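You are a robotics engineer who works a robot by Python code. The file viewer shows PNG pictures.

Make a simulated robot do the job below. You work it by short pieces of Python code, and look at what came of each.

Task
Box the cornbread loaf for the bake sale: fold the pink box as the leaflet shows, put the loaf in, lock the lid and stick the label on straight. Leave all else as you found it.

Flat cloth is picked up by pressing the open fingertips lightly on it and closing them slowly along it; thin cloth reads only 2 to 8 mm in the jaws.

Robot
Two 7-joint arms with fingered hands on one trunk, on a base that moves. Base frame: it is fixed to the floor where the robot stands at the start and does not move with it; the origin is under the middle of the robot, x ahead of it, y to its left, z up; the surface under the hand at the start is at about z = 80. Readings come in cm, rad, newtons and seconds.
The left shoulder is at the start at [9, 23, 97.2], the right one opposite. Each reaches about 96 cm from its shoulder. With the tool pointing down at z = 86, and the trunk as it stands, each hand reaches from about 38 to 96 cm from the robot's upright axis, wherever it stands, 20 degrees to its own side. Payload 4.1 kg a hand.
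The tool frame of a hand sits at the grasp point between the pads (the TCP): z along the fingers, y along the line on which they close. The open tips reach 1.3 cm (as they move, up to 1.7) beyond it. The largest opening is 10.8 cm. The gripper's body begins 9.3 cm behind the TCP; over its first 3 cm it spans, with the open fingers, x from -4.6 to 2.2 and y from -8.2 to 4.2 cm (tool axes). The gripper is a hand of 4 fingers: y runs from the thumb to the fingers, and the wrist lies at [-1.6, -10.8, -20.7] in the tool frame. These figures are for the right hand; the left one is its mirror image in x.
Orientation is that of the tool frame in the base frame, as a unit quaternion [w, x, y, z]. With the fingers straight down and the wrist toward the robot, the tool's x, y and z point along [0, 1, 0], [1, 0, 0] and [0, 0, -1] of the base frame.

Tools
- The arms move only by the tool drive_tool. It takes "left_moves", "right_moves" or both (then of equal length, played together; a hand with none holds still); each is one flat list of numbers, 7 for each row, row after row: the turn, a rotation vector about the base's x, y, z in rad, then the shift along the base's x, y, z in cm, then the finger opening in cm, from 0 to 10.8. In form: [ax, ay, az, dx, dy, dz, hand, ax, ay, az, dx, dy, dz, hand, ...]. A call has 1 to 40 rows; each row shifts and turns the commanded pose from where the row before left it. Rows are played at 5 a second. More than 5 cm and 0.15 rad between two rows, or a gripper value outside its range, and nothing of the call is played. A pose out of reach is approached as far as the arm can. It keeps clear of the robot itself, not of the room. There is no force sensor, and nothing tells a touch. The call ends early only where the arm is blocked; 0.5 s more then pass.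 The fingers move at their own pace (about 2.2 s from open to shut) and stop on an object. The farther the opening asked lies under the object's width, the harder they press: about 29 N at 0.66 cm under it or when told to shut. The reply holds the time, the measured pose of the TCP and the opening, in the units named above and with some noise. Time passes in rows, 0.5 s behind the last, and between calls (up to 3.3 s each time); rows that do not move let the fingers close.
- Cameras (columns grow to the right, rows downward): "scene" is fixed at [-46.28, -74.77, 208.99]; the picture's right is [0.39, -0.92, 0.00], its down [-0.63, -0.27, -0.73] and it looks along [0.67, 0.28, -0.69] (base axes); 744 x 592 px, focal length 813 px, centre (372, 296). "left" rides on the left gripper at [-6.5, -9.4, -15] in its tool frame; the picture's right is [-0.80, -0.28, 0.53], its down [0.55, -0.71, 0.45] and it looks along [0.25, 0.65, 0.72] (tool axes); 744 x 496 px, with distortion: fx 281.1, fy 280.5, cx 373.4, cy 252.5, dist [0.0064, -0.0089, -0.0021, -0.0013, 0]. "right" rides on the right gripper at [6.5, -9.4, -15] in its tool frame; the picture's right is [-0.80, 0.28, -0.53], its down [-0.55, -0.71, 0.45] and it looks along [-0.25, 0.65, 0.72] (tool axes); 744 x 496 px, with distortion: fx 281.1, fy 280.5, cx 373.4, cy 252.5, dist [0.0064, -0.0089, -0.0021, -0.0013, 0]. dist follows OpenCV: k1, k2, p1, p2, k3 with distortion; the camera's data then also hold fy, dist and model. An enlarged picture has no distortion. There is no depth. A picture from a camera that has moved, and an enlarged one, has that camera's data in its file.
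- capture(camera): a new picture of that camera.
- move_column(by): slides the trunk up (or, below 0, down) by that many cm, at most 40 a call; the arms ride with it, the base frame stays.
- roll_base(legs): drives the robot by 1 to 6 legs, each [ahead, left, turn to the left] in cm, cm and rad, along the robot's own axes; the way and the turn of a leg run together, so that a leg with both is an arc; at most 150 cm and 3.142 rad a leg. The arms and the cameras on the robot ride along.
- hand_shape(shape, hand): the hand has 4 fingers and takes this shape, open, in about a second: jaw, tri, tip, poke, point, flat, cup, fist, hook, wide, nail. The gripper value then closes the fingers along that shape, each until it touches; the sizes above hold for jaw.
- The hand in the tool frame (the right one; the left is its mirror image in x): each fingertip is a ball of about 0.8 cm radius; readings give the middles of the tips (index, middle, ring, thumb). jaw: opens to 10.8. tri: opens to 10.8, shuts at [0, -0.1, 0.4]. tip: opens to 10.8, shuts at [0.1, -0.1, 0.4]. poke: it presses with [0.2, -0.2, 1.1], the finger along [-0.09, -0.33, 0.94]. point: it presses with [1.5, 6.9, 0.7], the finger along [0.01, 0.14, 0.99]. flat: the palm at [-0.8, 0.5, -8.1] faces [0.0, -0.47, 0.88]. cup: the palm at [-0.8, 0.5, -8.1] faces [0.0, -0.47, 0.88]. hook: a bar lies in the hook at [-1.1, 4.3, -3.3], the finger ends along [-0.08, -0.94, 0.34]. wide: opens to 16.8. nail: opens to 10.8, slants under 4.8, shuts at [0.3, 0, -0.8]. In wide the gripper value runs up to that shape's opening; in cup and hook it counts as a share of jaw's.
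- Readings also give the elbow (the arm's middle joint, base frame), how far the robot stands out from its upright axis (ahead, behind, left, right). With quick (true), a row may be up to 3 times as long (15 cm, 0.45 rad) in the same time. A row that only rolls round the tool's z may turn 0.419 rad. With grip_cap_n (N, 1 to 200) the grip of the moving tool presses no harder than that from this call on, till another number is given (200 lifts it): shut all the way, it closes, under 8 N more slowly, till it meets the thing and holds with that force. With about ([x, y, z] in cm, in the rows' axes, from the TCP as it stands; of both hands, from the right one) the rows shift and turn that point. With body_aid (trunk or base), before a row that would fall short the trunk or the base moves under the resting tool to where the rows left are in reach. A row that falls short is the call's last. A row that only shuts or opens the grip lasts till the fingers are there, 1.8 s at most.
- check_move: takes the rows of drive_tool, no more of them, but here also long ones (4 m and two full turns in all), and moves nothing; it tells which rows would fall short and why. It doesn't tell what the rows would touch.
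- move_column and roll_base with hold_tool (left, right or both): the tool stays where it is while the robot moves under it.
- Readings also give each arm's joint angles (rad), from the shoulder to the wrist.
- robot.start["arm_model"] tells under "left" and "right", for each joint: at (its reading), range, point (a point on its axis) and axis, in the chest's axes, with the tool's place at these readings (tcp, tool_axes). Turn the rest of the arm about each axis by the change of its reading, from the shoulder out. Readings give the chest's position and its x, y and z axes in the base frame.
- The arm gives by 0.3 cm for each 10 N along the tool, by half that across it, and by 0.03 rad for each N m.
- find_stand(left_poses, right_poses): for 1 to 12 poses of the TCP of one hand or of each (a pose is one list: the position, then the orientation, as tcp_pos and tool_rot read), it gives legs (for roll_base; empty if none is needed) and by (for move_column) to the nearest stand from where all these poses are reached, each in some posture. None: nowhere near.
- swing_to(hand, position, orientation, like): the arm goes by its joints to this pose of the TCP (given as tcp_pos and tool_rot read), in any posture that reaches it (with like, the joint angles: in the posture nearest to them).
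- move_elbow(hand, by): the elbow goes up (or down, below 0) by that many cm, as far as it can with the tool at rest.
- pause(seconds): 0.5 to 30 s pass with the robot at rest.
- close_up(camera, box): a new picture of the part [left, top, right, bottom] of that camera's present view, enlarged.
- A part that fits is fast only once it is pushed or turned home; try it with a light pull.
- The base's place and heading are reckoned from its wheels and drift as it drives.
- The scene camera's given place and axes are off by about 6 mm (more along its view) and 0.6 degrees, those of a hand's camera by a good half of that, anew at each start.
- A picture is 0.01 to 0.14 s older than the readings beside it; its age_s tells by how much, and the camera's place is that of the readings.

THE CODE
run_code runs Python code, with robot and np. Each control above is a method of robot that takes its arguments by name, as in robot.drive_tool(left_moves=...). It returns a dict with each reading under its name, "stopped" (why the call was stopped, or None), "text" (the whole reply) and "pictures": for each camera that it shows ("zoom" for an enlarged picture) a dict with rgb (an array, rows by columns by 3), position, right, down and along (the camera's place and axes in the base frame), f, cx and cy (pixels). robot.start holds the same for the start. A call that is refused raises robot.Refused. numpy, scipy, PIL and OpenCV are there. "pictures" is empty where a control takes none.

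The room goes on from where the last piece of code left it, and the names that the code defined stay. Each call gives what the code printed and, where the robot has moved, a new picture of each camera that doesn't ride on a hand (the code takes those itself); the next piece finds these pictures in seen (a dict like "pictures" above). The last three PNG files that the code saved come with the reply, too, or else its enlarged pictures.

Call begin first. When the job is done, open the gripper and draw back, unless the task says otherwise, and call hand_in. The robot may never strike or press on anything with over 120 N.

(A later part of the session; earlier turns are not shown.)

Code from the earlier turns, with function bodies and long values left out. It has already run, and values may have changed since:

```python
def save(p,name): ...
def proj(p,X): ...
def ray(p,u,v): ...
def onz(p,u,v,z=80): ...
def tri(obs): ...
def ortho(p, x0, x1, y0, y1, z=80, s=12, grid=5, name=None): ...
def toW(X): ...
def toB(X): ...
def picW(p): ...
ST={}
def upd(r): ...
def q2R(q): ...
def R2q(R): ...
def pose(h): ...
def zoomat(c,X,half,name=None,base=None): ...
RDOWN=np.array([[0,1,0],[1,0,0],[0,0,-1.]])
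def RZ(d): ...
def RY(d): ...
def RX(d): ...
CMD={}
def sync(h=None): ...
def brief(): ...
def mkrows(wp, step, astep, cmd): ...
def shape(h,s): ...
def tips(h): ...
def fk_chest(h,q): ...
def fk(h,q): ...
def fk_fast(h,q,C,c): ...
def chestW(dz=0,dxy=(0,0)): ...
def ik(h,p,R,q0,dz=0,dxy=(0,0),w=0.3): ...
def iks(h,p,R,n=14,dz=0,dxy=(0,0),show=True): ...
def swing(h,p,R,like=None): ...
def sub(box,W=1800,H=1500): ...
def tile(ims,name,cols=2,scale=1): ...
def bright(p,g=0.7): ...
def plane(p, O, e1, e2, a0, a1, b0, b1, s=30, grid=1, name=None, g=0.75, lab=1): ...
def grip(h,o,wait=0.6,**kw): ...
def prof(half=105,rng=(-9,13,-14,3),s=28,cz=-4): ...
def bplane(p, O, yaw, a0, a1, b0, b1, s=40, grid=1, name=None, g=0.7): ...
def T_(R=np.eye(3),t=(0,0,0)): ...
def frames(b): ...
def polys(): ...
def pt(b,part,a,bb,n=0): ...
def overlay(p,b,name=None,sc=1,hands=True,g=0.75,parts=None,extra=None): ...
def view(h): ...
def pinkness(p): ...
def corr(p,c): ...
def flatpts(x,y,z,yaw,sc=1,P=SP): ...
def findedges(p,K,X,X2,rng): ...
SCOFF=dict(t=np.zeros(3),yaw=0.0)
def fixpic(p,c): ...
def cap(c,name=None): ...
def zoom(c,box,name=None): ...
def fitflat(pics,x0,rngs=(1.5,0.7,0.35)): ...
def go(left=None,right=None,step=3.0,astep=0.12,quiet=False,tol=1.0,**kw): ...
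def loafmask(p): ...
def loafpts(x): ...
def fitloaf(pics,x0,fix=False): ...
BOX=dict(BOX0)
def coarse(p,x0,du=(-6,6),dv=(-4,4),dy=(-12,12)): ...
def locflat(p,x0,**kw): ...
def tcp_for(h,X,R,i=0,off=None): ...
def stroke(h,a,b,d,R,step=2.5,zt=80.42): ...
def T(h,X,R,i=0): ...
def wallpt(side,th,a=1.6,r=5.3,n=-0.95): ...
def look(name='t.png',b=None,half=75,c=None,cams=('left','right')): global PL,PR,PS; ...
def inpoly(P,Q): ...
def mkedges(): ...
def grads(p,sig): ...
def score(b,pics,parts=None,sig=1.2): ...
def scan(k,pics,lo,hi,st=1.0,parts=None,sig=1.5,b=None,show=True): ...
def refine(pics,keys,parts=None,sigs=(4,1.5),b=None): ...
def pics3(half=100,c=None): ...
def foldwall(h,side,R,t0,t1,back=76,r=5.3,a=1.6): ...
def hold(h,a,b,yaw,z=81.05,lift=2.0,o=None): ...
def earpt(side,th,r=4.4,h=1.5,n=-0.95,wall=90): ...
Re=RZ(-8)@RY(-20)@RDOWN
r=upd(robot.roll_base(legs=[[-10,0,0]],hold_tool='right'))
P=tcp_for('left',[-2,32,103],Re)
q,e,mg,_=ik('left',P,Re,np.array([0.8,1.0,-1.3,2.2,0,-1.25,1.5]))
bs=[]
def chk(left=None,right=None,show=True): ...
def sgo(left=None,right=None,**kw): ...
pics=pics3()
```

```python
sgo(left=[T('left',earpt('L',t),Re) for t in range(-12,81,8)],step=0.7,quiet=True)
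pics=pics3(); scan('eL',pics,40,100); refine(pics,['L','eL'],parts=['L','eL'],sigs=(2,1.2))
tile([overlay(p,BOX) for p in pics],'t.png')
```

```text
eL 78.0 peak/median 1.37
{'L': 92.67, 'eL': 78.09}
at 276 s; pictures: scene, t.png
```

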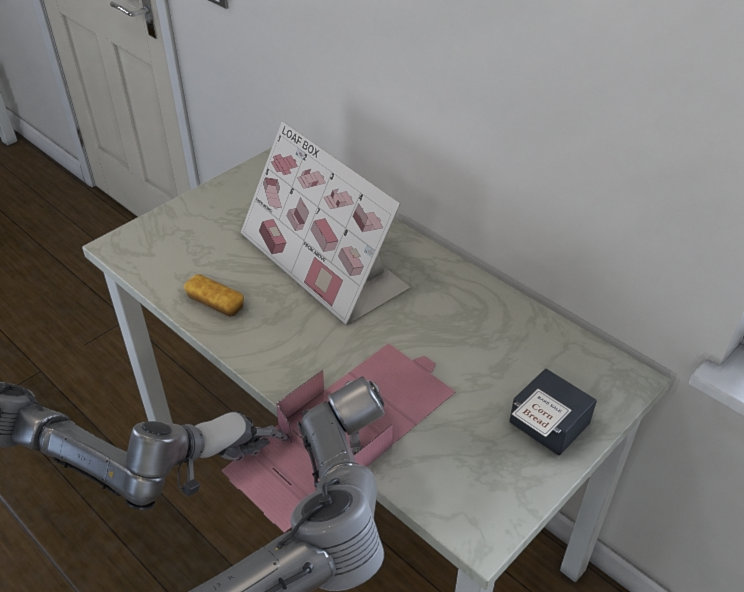

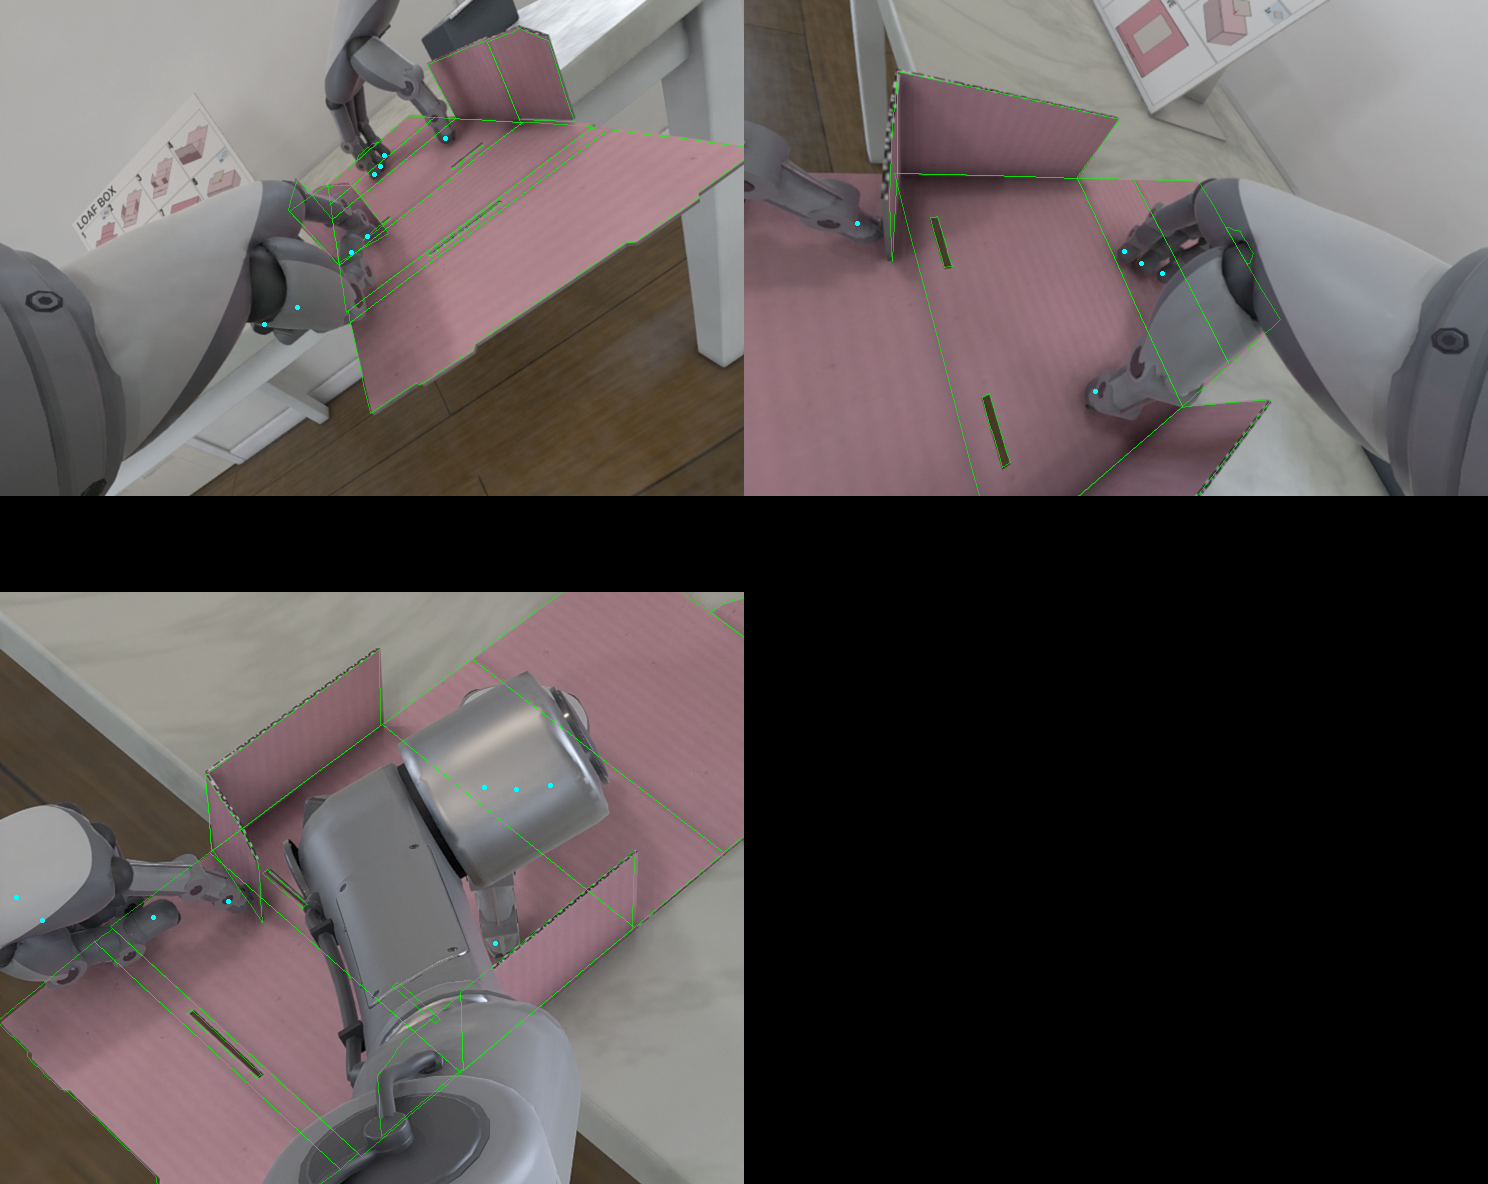

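```python
def foldear(h,side,R,t0,t1,back=70):
    sgo(**{h:[T(h,earpt(side,t),R) for t in np.linspace(t0,t1,int((t1-t0)/7)+2)]},step=0.7,quiet=True)
    pics=pics3(); BOX[side]=87; scan('e'+side,pics,t1-20,t1+10); refine(pics,[side,'e'+side],parts=[side,'e'+side],sigs=(3,1.2)); A=[overlay(p,BOX) for p in pics]
    sgo(**{h:[T(h,earpt(side,t),R) for t in np.linspace(t1,back,8)[1:]]},step=1.0,quiet=True)
    pics=pics3(); BOX[side]=90; scan('e'+side,pics,60,115); refine(pics,[side,'e'+side],parts=[side,'e'+side],sigs=(3,1.2))
    k=1 if h=='left' else 0
    tile([A[k],A[2],overlay(pics[k],BOX),overlay(pics[2],BOX)],'t.png')
foldear('left','L',Re,86,130)
```

```text
eL 133.0 peak/median 1.15
{'L': 88.75, 'eL': 134.46}
eL 88.0 peak/median 1.26
{'L': 87.83, 'eL': 86.21}
at 280 s; pictures: scene, t.png
```

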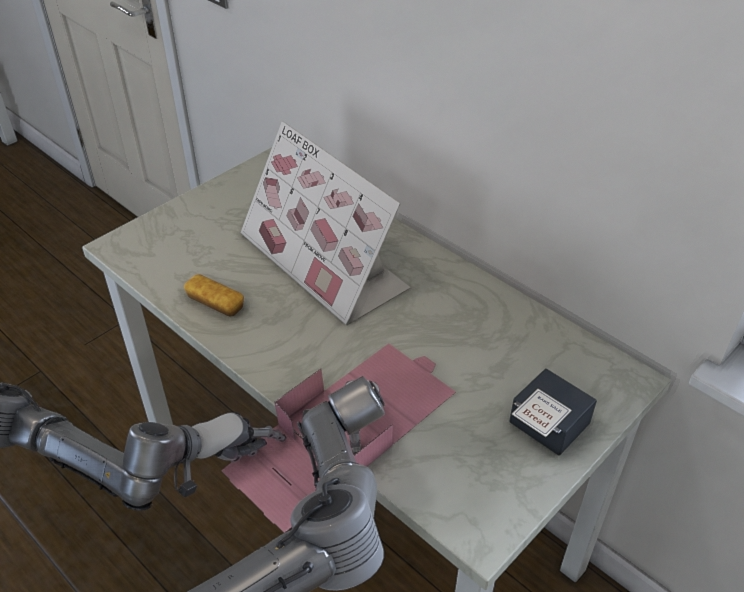

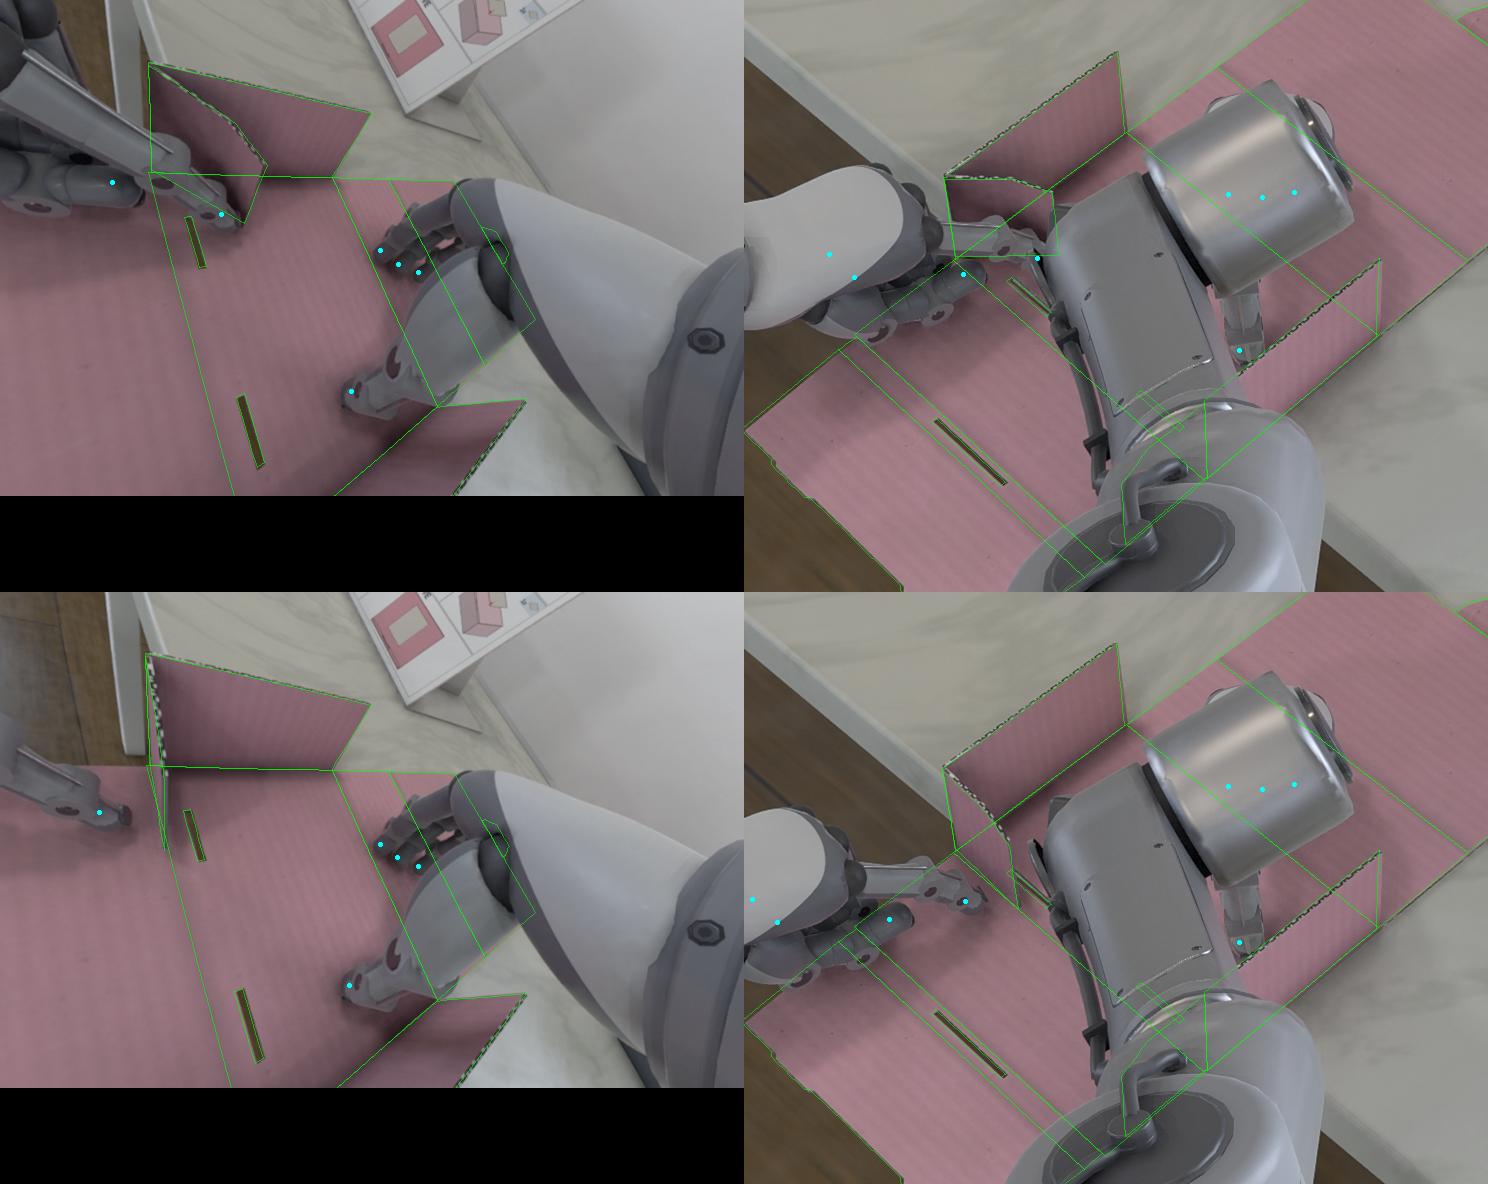

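```python
sgo(left=[T('left',[-7,6,85],Re),T('left',[-7,10,92],Re),T('left',[-2,22,98],Re)],quiet=True)
sgo(right=[(CMD['right'][0]+[0,0,2],None)],step=1,quiet=True)
Rer=RZ(8)@RY(-20)@RDOWN
sgo(right=[(CMD['right'][0]+[0,0,12],None),([0,-20,96],RZ(20)@RY(-10)@RDOWN)],quiet=True)
shape('right','point'); shape('left','jaw'); upd(robot.pause(seconds=0.5))
sgo(right=[T('right',[-8,-17,90],Rer)],quiet=True)
c=pt(BOX,'floor',9.5,2.0)
sgo(left=[([c[0],c[1]+8,96],RZ(-40)@RDOWN,8.5),([c[0],c[1],94],RZ(-40)@RDOWN),([c[0],c[1],84],RZ(-40)@RDOWN)],astep=0.1)
pics=pics3(); refine(pics,['x','y','yaw','L','eL','R'],parts=['floor','L','eL','R','eR','B','lid'],sigs=(2,1.2))
tile([overlay(p,BOX) for p in pics],'t.png')
```

```text
right point 0.02 [[1.5, 7.11, -0.07], [-1.1, -0.86, -5.47], [-2.63, -1.11, -6.49], [1.06, 3.62, -2.88]]
left jaw 10.28 [[-0.84, 6.16, 0.45], [0.98, 5.17, 0.4], [2.81, 5.6, 0.13], [0.64, -5.79, 0.35]]
left tcp [ 6.42  2.05 83.97] err [ 0.1   0.16 -0.03] rot err [0.2 0.1 0. ] open 8.81 jaw q [ 1.2   0.51 -1.1   1.29  1.08 -0.96  0.32] elb [-28.  32. 104.]
right tcp [-14.14 -19.64  87.44] err [-0.02 -0.28 -0.17] rot err [0.2 0.1 0. ] open 0.02 point q [ 1.12  1.23 -1.64  2.35  0.01 -1.14  1.8 ] elb [-41. -55. 112.]
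{'x': -3.17, 'y': -0.02, 'yaw': -1.2, 'L': 86.84, 'eL': 85.64, 'R': 91.33}
at 296 s; pictures: scene, t.png
```

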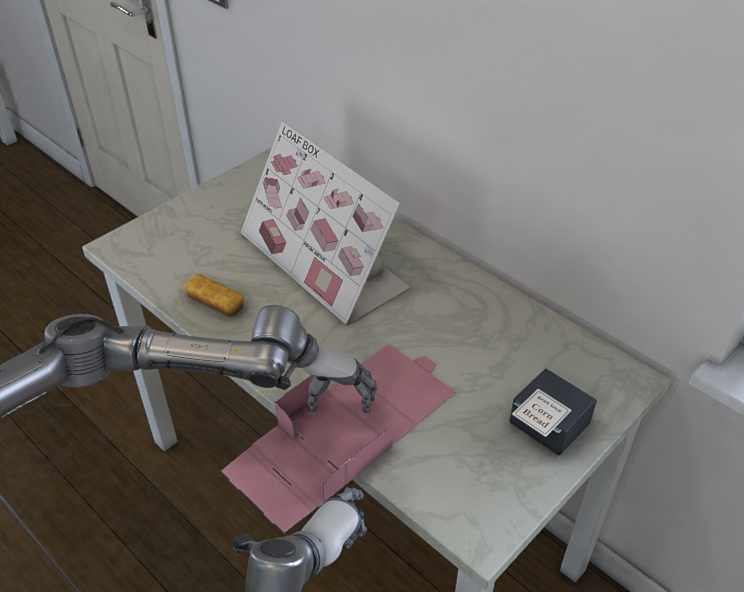

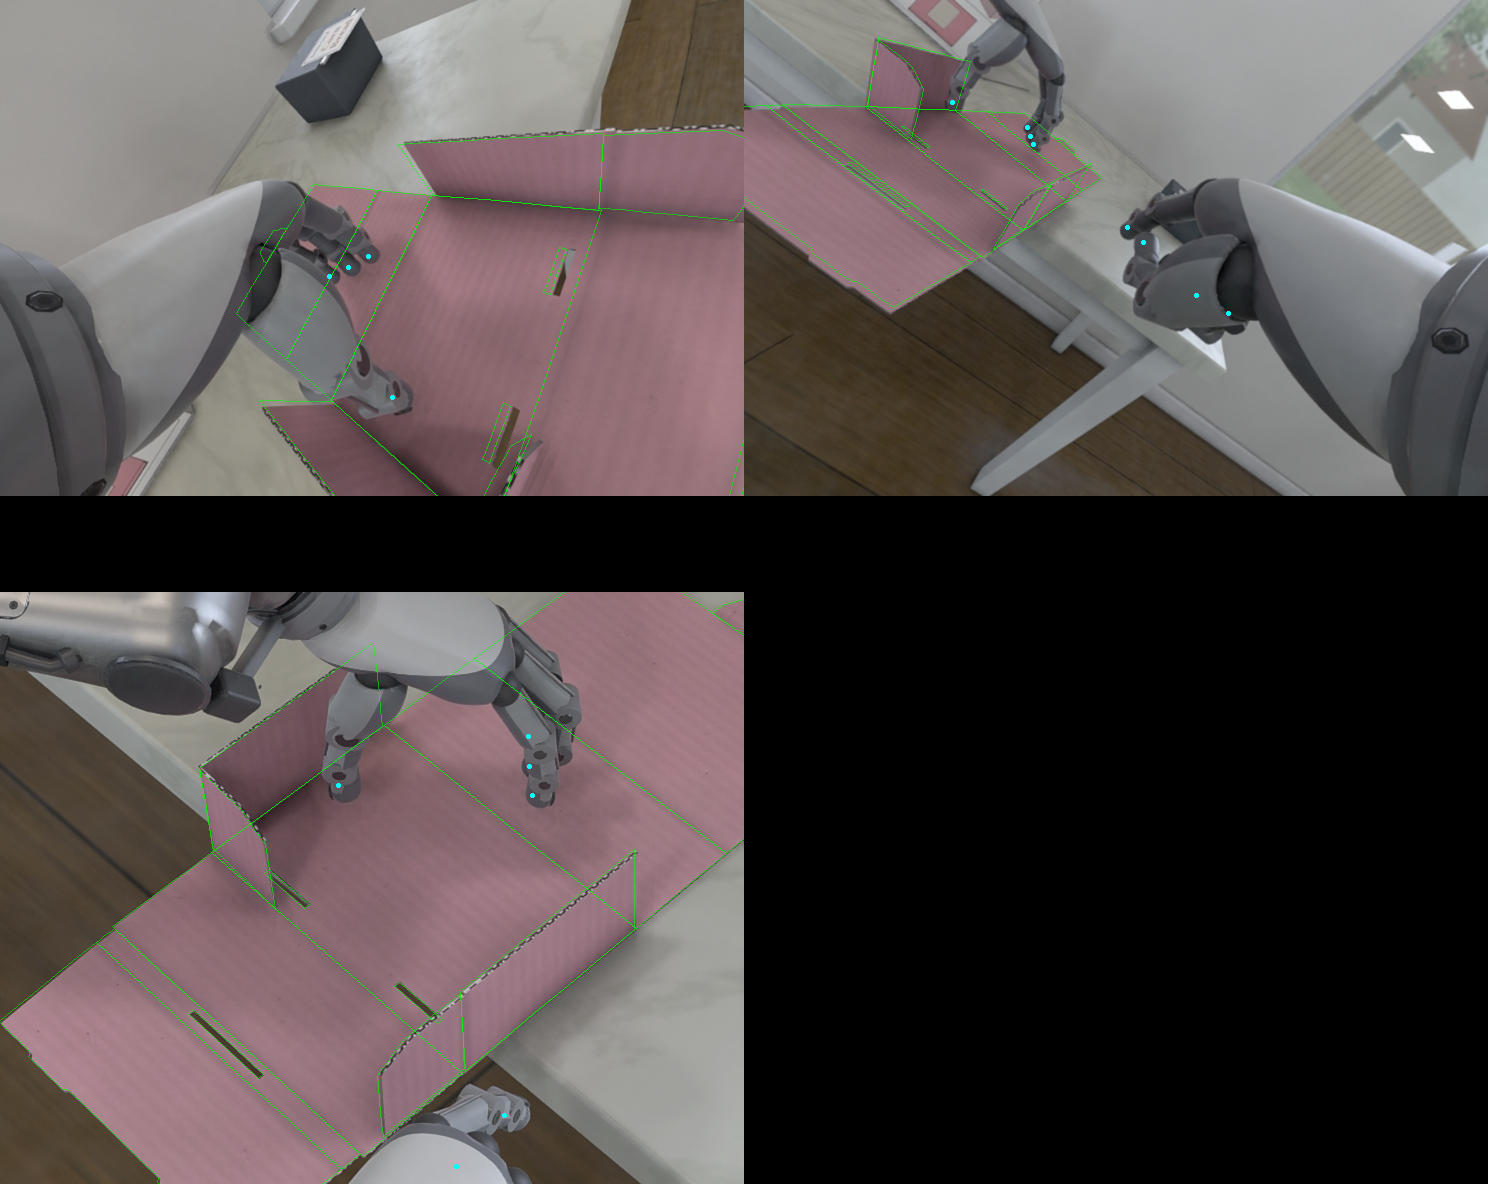

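```python
hold('left',9.5,2.0,-40)
sgo(right=[T('right',earpt('R',-22)+[0,0,3],Rer),T('right',earpt('R',-20),Rer)],step=1.5,quiet=True)
sgo(right=[T('right',earpt('R',t),Rer) for t in range(-12,81,8)],step=0.7,quiet=True)
pics=pics3(); scan('eR',pics,40,100); refine(pics,['R','eR'],parts=['R','eR'],sigs=(2,1.2))
tile([overlay(p,BOX) for p in pics],'t.png')
```

```text
left hold [ 0.03 -0.    0.45] [[9.6, -2.1, 81.0], [10.9, -0.6, 81.1], [12.2, 0.6, 81.4], [2.9, 5.5, 81.2]]
eR 75.0 peak/median 1.17
{'R': 91.92, 'eR': 74.87}
at 304 s; pictures: scene, t.png
```

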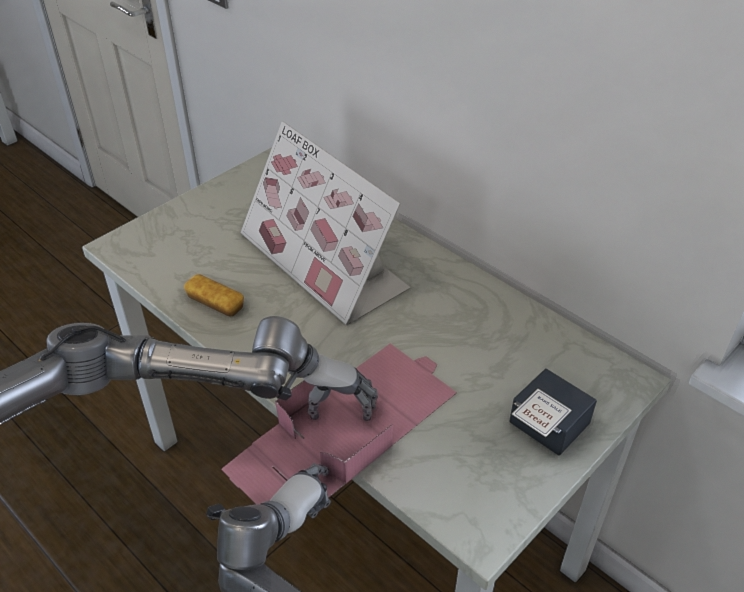

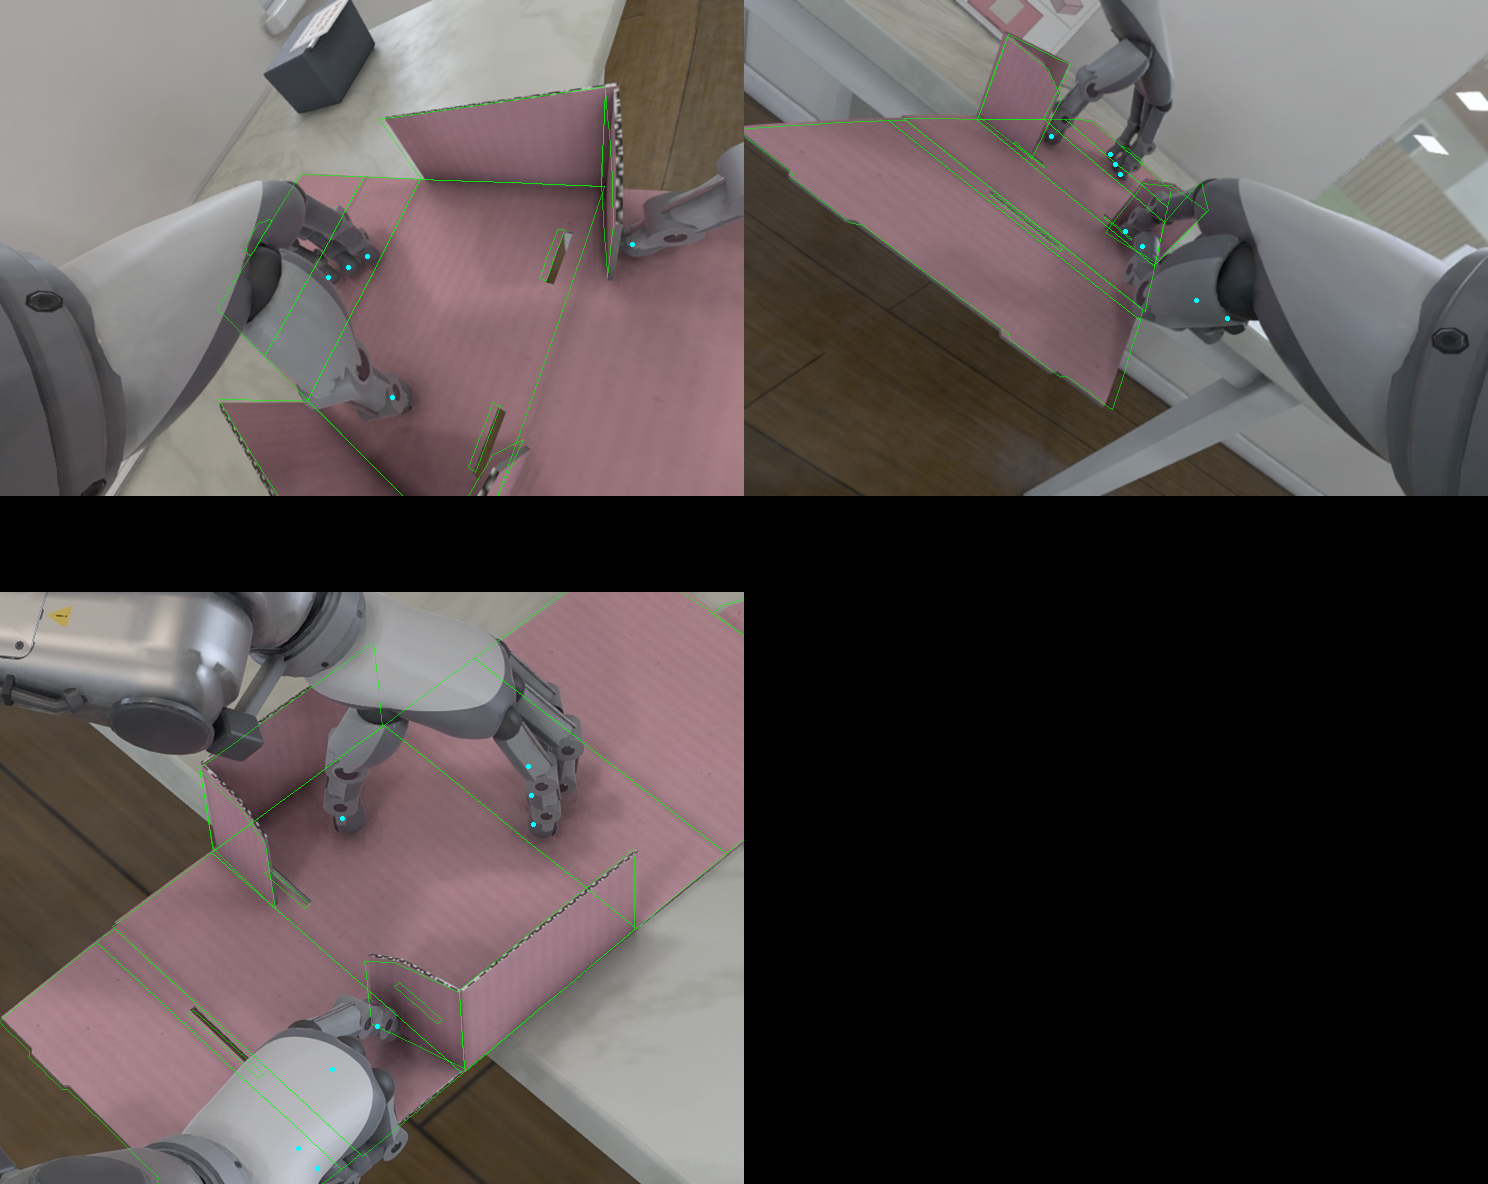

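```python
foldear('right','R',Rer,86,132)
pics=pics3(); refine(pics[2:],['x','y','yaw','L','eL','R','eR'],parts=['floor','L','eL','R','eR','B','lid'],sigs=(2,1.2))
```

```text
eR 136.0 peak/median 1.35
{'R': 86.97, 'eR': 135.81}
eR 89.0 peak/median 1.25
{'R': 87.03, 'eR': 89.06}
{'x': -2.98, 'y': 0.07, 'yaw': -1.68, 'L': 86.06, 'eL': 85.09, 'R': 86.49, 'eR': 90.54}
at 308 s; pictures: scene, t.png
```

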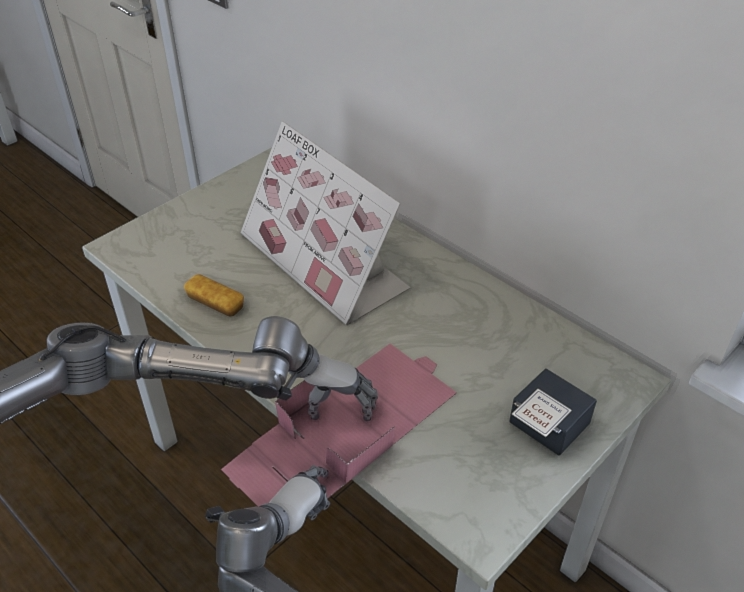

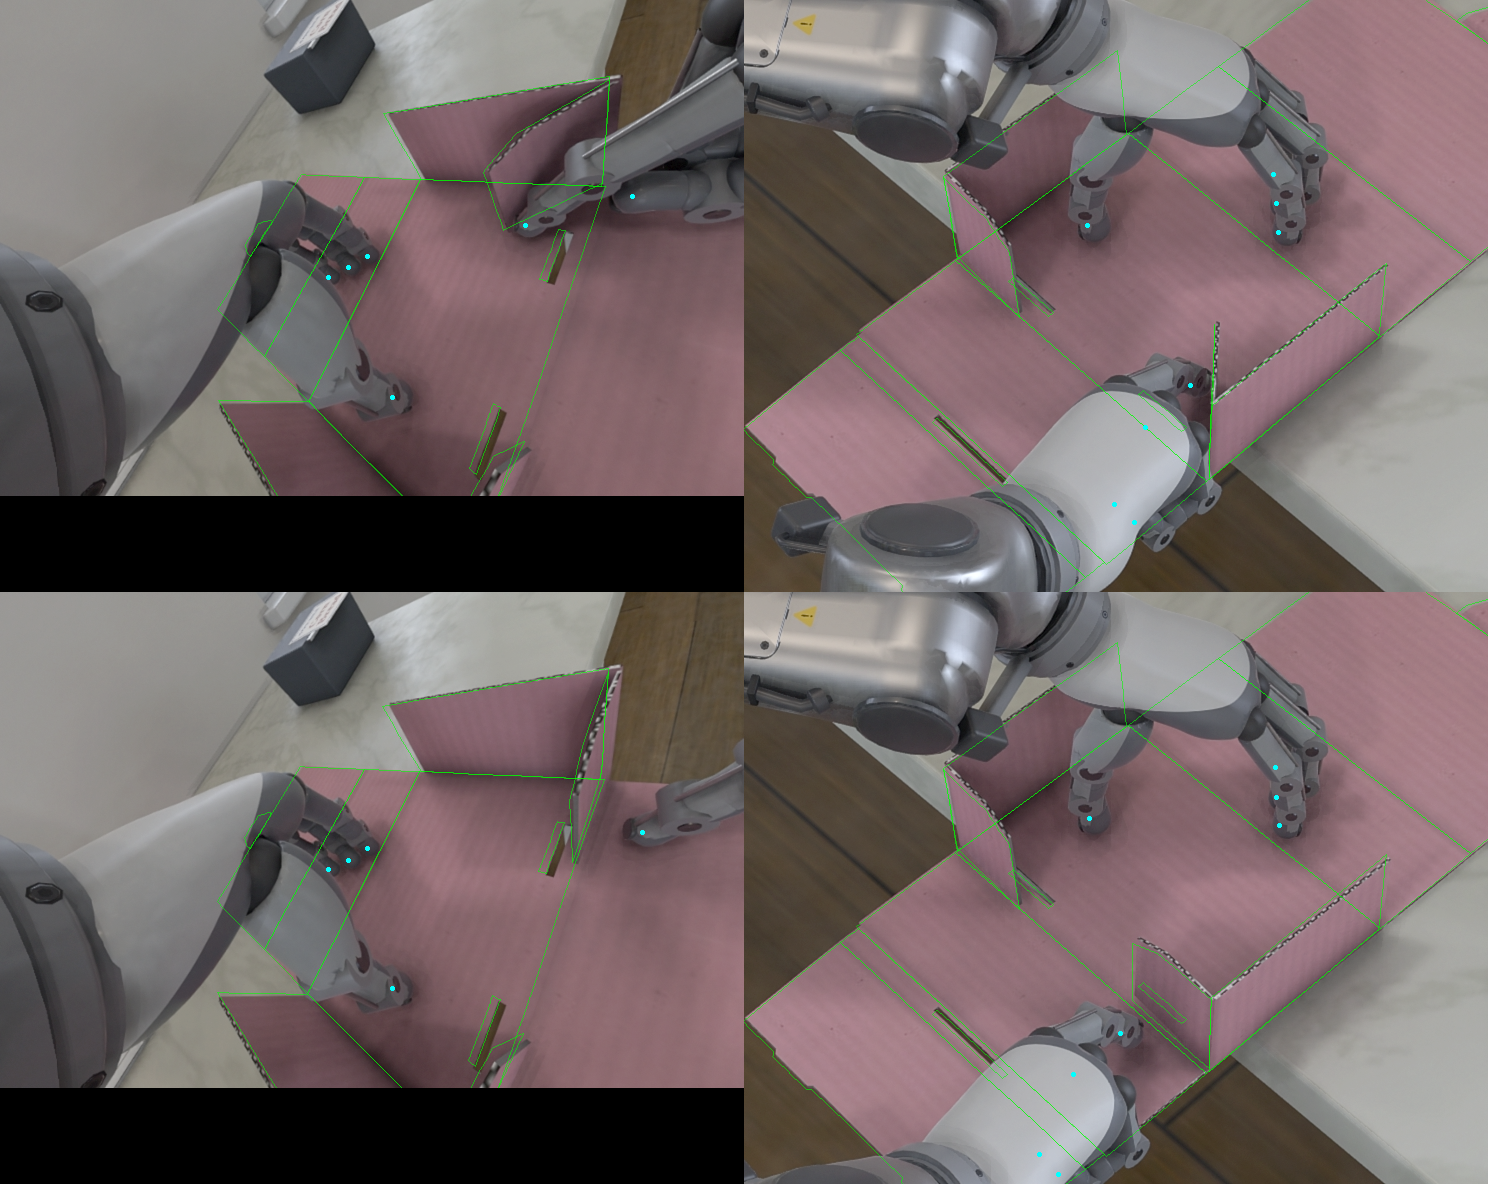

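```python
sgo(right=[T('right',[-7,-7,85],Rer),T('right',[-8,-12,92],Rer),T('right',[-6,-24,94],Rer)],quiet=True)
shape('right','jaw')
for dxy,dz in(((8,0),0),((8,0),-6)):
    print(dxy,dz)
    iks('left',[8,2.5,81.2],RZ(-90)@RDOWN,n=8,dz=dz,dxy=dxy)
    for P,pi in(([-8,1,72],105),([-4,1,88],90),([-2.5,1,83.5],0)):
        print(' ',P,pi); iks('right',P,RY(-pi)@RDOWN,n=10,dz=dz,dxy=dxy)
```

```text
right jaw 10.28 [[0.99, 6.09, 0.43], [-0.96, 5.79, 0.37], [-2.83, 5.07, 0.12], [-0.69, -5.8, 0.31]]
(8, 0) 0
left [ 1.18  0.47 -0.97  1.14  1.67 -1.18 -0.85] margin 0.83 elbow [-20.  31. 104.] wrist [ 10.  13. 102.]
left [ 1.29  0.48 -1.37  0.71 -0.94  1.08  1.79] margin 0.68 elbow [-19.  30. 107.] wrist [ 10.  13. 102.]
left [ 1.   -0.03  0.06  1.04  0.7  -1.75 -1.11] margin 0.26 elbow [-24.  17.  95.] wrist [ 10.  13. 102.]
left [ 1.79  0.26 -2.49  0.8  -2.75 -0.91 -1.65] margin 0.08 elbow [-18.  18. 121.] wrist [ 10.  13. 102.]
left [ 1.49 -0.34  1.88  1.08  2.29  1.69  1.03] margin 0.06 elbow [-23.   5. 106.] wrist [ 10.  13. 102.]
  [-8, 1, 72] 105
right [ 0.31 -0.06 -1.02  0.85  0.79  1.65 -0.81] margin 0.34 elbow [-45. -18.  78.] wrist [-25.  -1.  56.]
right [ 0.47 -0.02 -1.11  0.45 -2.08 -1.84  2.64] margin 0.17 elbow [-39. -19.  80.] wrist [-25.  -1.  56.]
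right [ 0.2  -0.31  0.2   0.73  2.83 -1.58  3.  ] margin 0.00 elbow [-48. -13.  78.] wrist [-25.  -1.  56.]
  [-4, 1, 88] 90
right [ 0.46  0.28 -1.07  1.42 -1.79 -1.28  2.04] margin 0.69 elbow [-38. -31.  81.] wrist [-25.  -1.  77.]
right [ 0.23  0.16 -0.89  1.82  1.24  0.98 -1.44] margin 0.56 elbow [-47. -27.  77.] wrist [-25.  -1.  77.]
  [-2.5, 1, 83.5] 0
right [ 1.68  0.56 -1.73  1.64 -2.13  1.1  -1.47] margin 0.73 elbow [-18. -29. 121.] wrist [-13.  -1. 104.]
right [ 1.19  0.56 -1.38  1.93  0.6  -1.52  1.65] margin 0.49 elbow [-20. -34. 104.] wrist [-13.  -1. 104.]
right [ 0.76  0.21 -0.82  1.84  0.17 -1.78  1.06] margin 0.22 elbow [-29. -26.  88.] wrist [-13.  -1. 104.]
(8, 0) -6
left [ 1.26  0.53 -0.98  1.21  1.72 -1.21 -0.78] margin 0.79 elbow [-19.  32. 101.] wrist [ 10.  13. 102.]
left [ 1.37  0.54 -1.4   0.79 -0.9   1.11  1.87] margin 0.76 elbow [-18.  31. 105.] wrist [ 10.  13. 102.]
left [ 1.72 -0.26  1.99  0.78 -0.98 -1.62 -1.78] margin 0.14 elbow [-22.   5. 109.] wrist [ 10.  13. 102.]
left [ 1.71 -0.31  2.15  1.18  2.07  1.68  0.97] margin 0.09 elbow [-23.   3. 107.] wrist [ 10.  13. 102.]
left [ 1.9   0.31 -2.49  0.87 -2.75 -0.94 -1.61] margin 0.08 elbow [-19.  19. 119.] wrist [ 10.  13. 102.]
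  [-8, 1, 72] 105
right [ 0.24  0.05 -1.    1.23  0.78  1.45 -0.96] margin 0.45 elbow [-47. -23.  71.] wrist [-25.  -1.  56.]
right [ 0.45  0.14 -1.13  0.88 -2.08 -1.68  2.42] margin 0.33 elbow [-39. -25.  74.] wrist [-25.  -1.  56.]
  [-4, 1, 88] 90
right [ 0.48  0.3  -1.02  1.58 -1.72 -1.2   1.89] margin 0.70 elbow [-38. -31.  75.] wrist [-25.  -1.  77.]
right [ 0.27  0.17 -0.85  1.98  1.4   0.91 -1.64] margin 0.53 elbow [-45. -28.  71.] wrist [-25.  -1.  77.]
  [-2.5, 1, 83.5] 0
right [ 1.77  0.62 -1.69  1.67 -2.02  1.13 -1.53] margin 0.84 elbow [-19. -30. 119.] wrist [-13.  -1. 104.]
right [ 1.4   0.63 -1.45  2.    0.78 -1.48  1.74] margin 0.51 elbow [-19. -34. 107.] wrist [-13.  -1. 104.]
right [ 0.83  0.18 -0.74  1.88  0.21 -1.92  1.02] margin 0.09 elbow [-27. -24.  84.] wrist [-13.  -1. 104.]
at 312 s; pictures: scene
```

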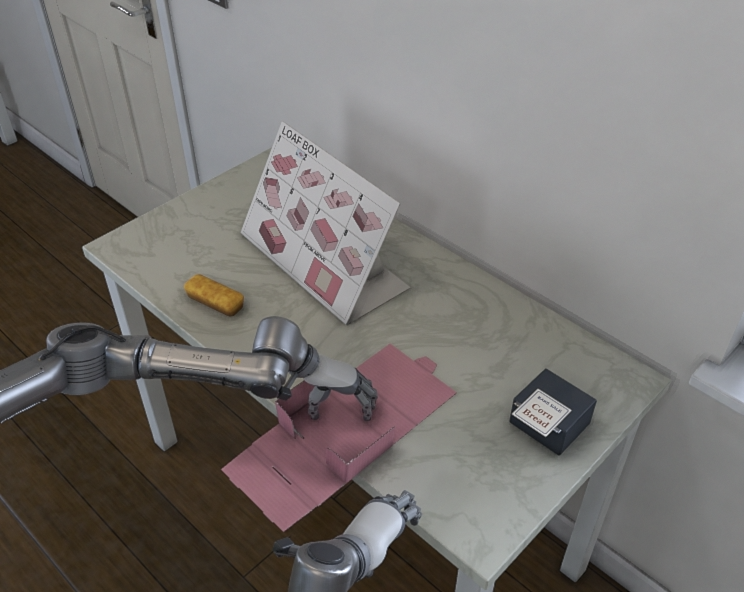

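```python
sgo(left=[(CMD['left'][0]+[0,0,2],None)],step=1,quiet=True)
sgo(left=[(CMD['left'][0]+[0,0,12],None)],right=[([-2,-32,100],RZ(20)@RY(-30)@RDOWN)],quiet=True)
r=upd(robot.roll_base(legs=[[7,0,0]],hold_tool='left')); print(r['stopped'])
r=upd(robot.move_column(by=-6,hold_tool='left')); print(r['stopped']); sync(); brief()
Rh=RZ(-90)@RDOWN
sgo(left=[([4,2.5,93],Rh,6.0)],astep=0.1)
pics=pics3(); bs=[]
for p in pics:
    b=dict(BOX); refine([p],['x','y','yaw'],parts=['floor','L','eL','R','eR','B','lid','inn'],sigs=(3,1.2),b=b); bs.append(b)
tile([overlay(p,b) for p,b in zip(pics,bs)],'t.png')
```

```text
None
None
left tcp [ 6.47  1.65 95.13] err [0. 0. 0.] rot err [0. 0. 0.] open 8.41 jaw q [ 1.31  0.67 -0.96  1.67  1.15 -1.26  0.53] elb [-21.  37. 106.]
right tcp [  4.85 -32.21  94.08] err [0. 0. 0.] rot err [0. 0. 0.] open 10.41 jaw q [ 1.13  1.49 -1.42  1.94  0.1  -0.33  1.59] elb [-41. -59. 114.]
left tcp [ 4.05  2.57 92.85] err [ 0.05  0.07 -0.15] rot err [-0.4  0.3 -0.2] open 5.8 jaw q [ 1.3   0.62 -0.82  1.42  1.72 -1.36 -0.58] elb [-21.  35. 105.]
right tcp [  4.86 -32.26  94.05] err [ 0.01 -0.05 -0.03] rot err [0. 0. 0.] open 10.41 jaw q [ 1.13  1.49 -1.42  1.94  0.1  -0.33  1.59] elb [-41. -59. 114.]
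{'x': -3.31, 'y': 0.1, 'yaw': -1.41}
{'x': -3.06, 'y': -0.3, 'yaw': -0.93}
{'x': -2.99, 'y': 0.07, 'yaw': -1.71}
at 320 s; pictures: scene, t.png
```

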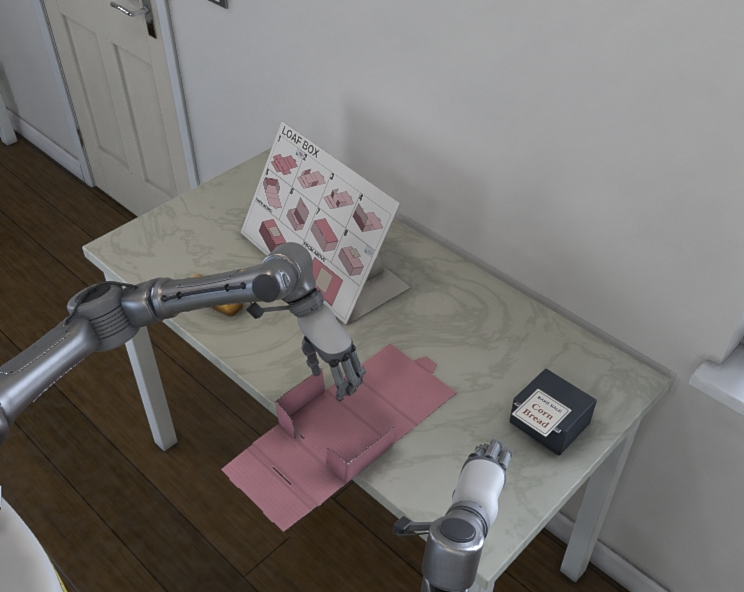

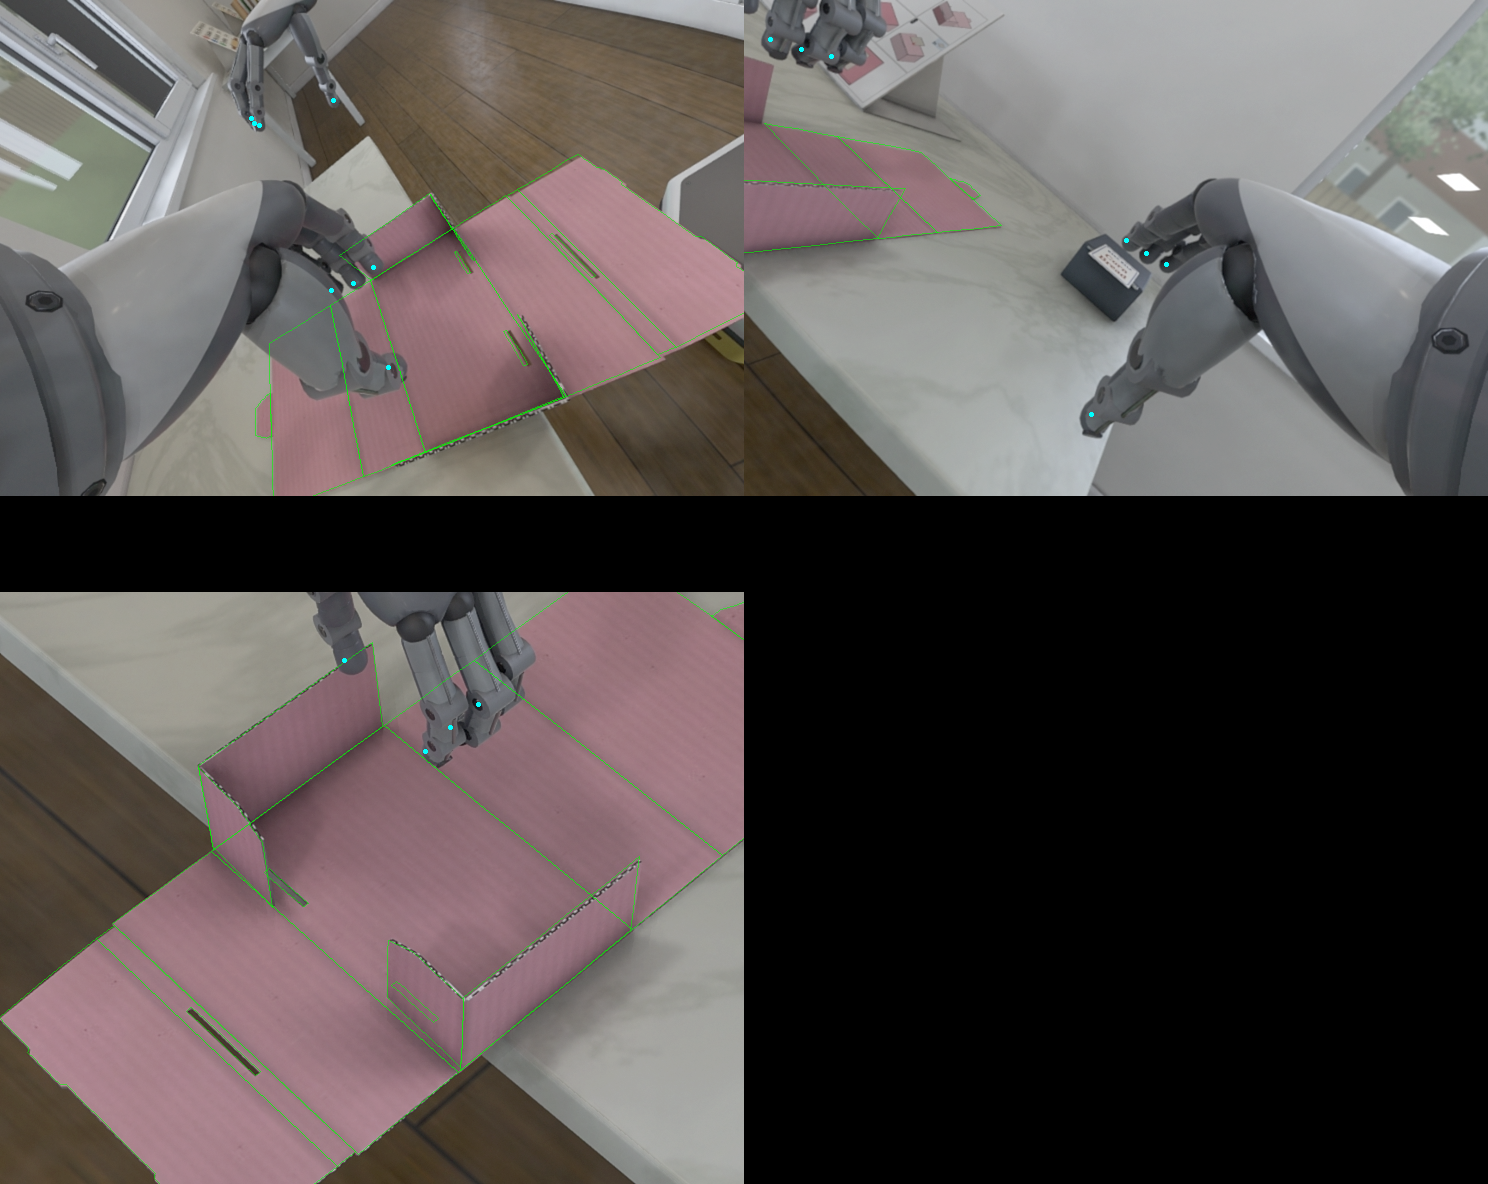

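```python
for p in(pics[0],pics[2]):
    b=dict(BOX); refine([p],['x','y','z','yaw'],parts=['floor','B','lid','F'],sigs=(2,1.2),b=b); refine([p],['L','eL','R','eR'],parts=['L','eL','R','eR'],sigs=(3,1.2),b=b)
upd(robot.pause(seconds=15))
p=pics3()[2]; b=dict(BOX); refine([p],['x','y','z','yaw'],parts=['floor','B','lid','F'],sigs=(2,1.2),b=b); refine([p],['L','eL','R','eR'],parts=['L','eL','R','eR'],sigs=(3,1.2),b=b)
print(np.abs(p['rgb'].astype(float)-pics[2]['rgb']).mean())
z=zoomat('left',pt(BOX,'floor',0,5,3),110); a=overlay(z,None,hands=False)
z=zoomat('left',pt(BOX,'floor',0,-7,3),70); b_=overlay(z,None,hands=False)
tile([a,b_],'t.png')
```

```text
{'x': -3.26, 'y': 0.18, 'z': 80.23, 'yaw': -1.55}
{'L': 85.94, 'eL': 84.48, 'R': 87.68, 'eR': 90.54}
{'x': -2.68, 'y': -0.02, 'z': 80.35, 'yaw': -1.82}
{'L': 87.18, 'eL': 82.98, 'R': 86.6, 'eR': 86.66}
{'x': -2.63, 'y': 0.02, 'z': 80.28, 'yaw': -1.78}
{'L': 86.94, 'eL': 80.82, 'R': 86.52, 'eR': 86.3}
1.2480035479027414
at 335 s; pictures: scene, t.png
```

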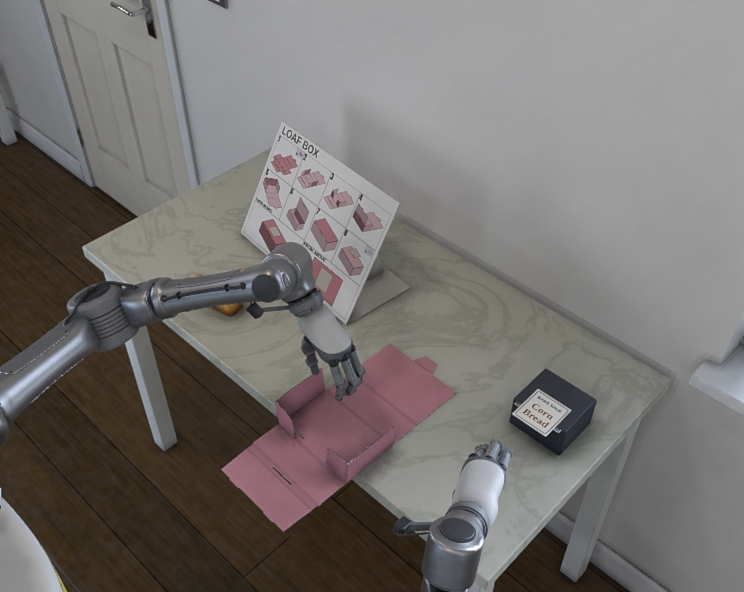

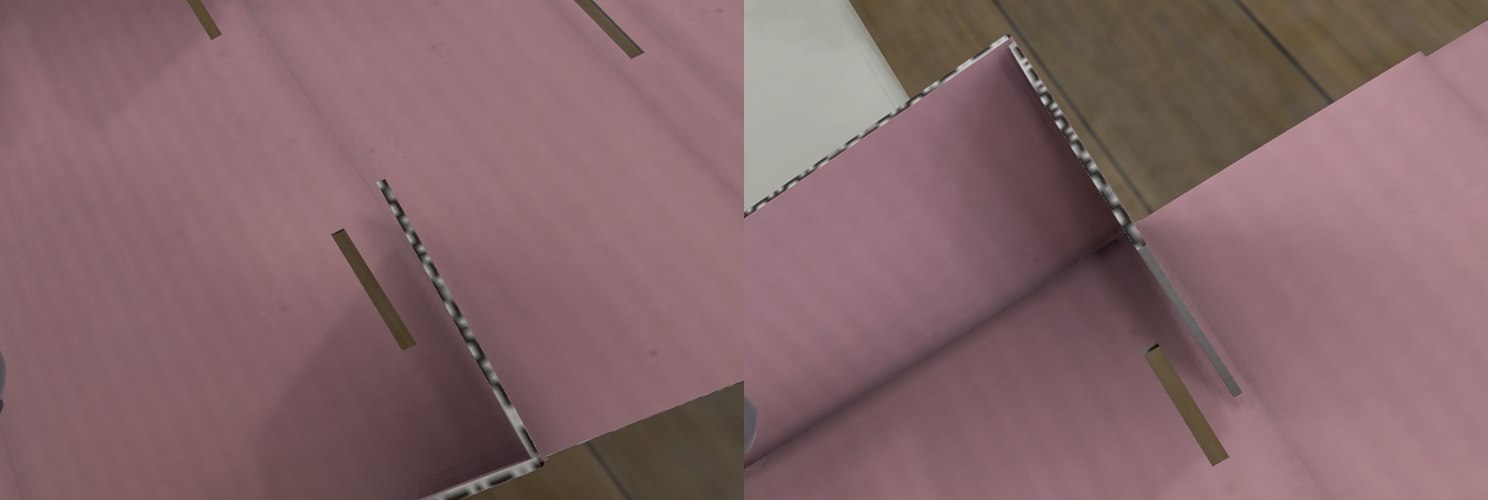

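```python
BOX.update(x=-3.1,y=0.05,yaw=-1.6,L=86.5,R=87,eL=85,eR=90)
hold('left',6.8,2.3,-90)
shape('right','flat'); upd(robot.pause(seconds=1.0)); print(ST['right_fingertips'])
Rf=RZ(0)@RY(-50)@RDOWN
def frontpt(th,r=5.2,b=0,n=-1.0):
    bb=dict(BOX); bb['F']=th; return pt(bb,'F',-r,b,n)
X0=frontpt(0); print(X0)
path=[T('right',[-6,-26,92],Rf,1),T('right',[-8.3,-21,77],Rf,1),T('right',X0-[0,0,2.0],Rf,1)]
chk(right=path+[T('right',frontpt(t),Rf,1) for t in(0,30,60,90)])
sgo(right=path[:2],step=2,astep=0.1)
```

```text
left hold [ 0.13 -0.01  0.41] [[3.0, -1.7, 81.0], [4.8, -1.6, 81.0], [6.7, -1.6, 81.5], [4.3, 5.9, 81.2]]
right flat 10.36 [[1.3, 10.22, -2.44], [-1.14, 11.04, -1.63], [-3.49, 10.23, -2.17], [1.28, 5.03, -2.74]]
[[1.4, 10.35, -2.64], [-1.18, 11.48, -2.11], [-3.49, 10.51, -2.63], [1.43, 5.29, -3.07]]
[-8.2979726   0.19519252 79.15      ]
['every row is in reach']
left tcp [ 3.89  2.14 81.49] err [ 0.13 -0.02  0.44] rot err [-0.3 -0.2 -0.1] open 6.04 jaw q [ 1.17  0.57 -0.91  1.4   1.62 -1.23 -0.66] elb [-22.  35.  99.]
right tcp [-14.14 -19.78  66.86] err [-0.08  0.04  0.01] rot err [ 0.  -0.1  0. ] open 10.36 flat q [ 0.35  0.88 -1.4   1.88 -1.13 -1.3   2.06] elb [-46. -51.  84.]
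at 345 s; pictures: scene
```

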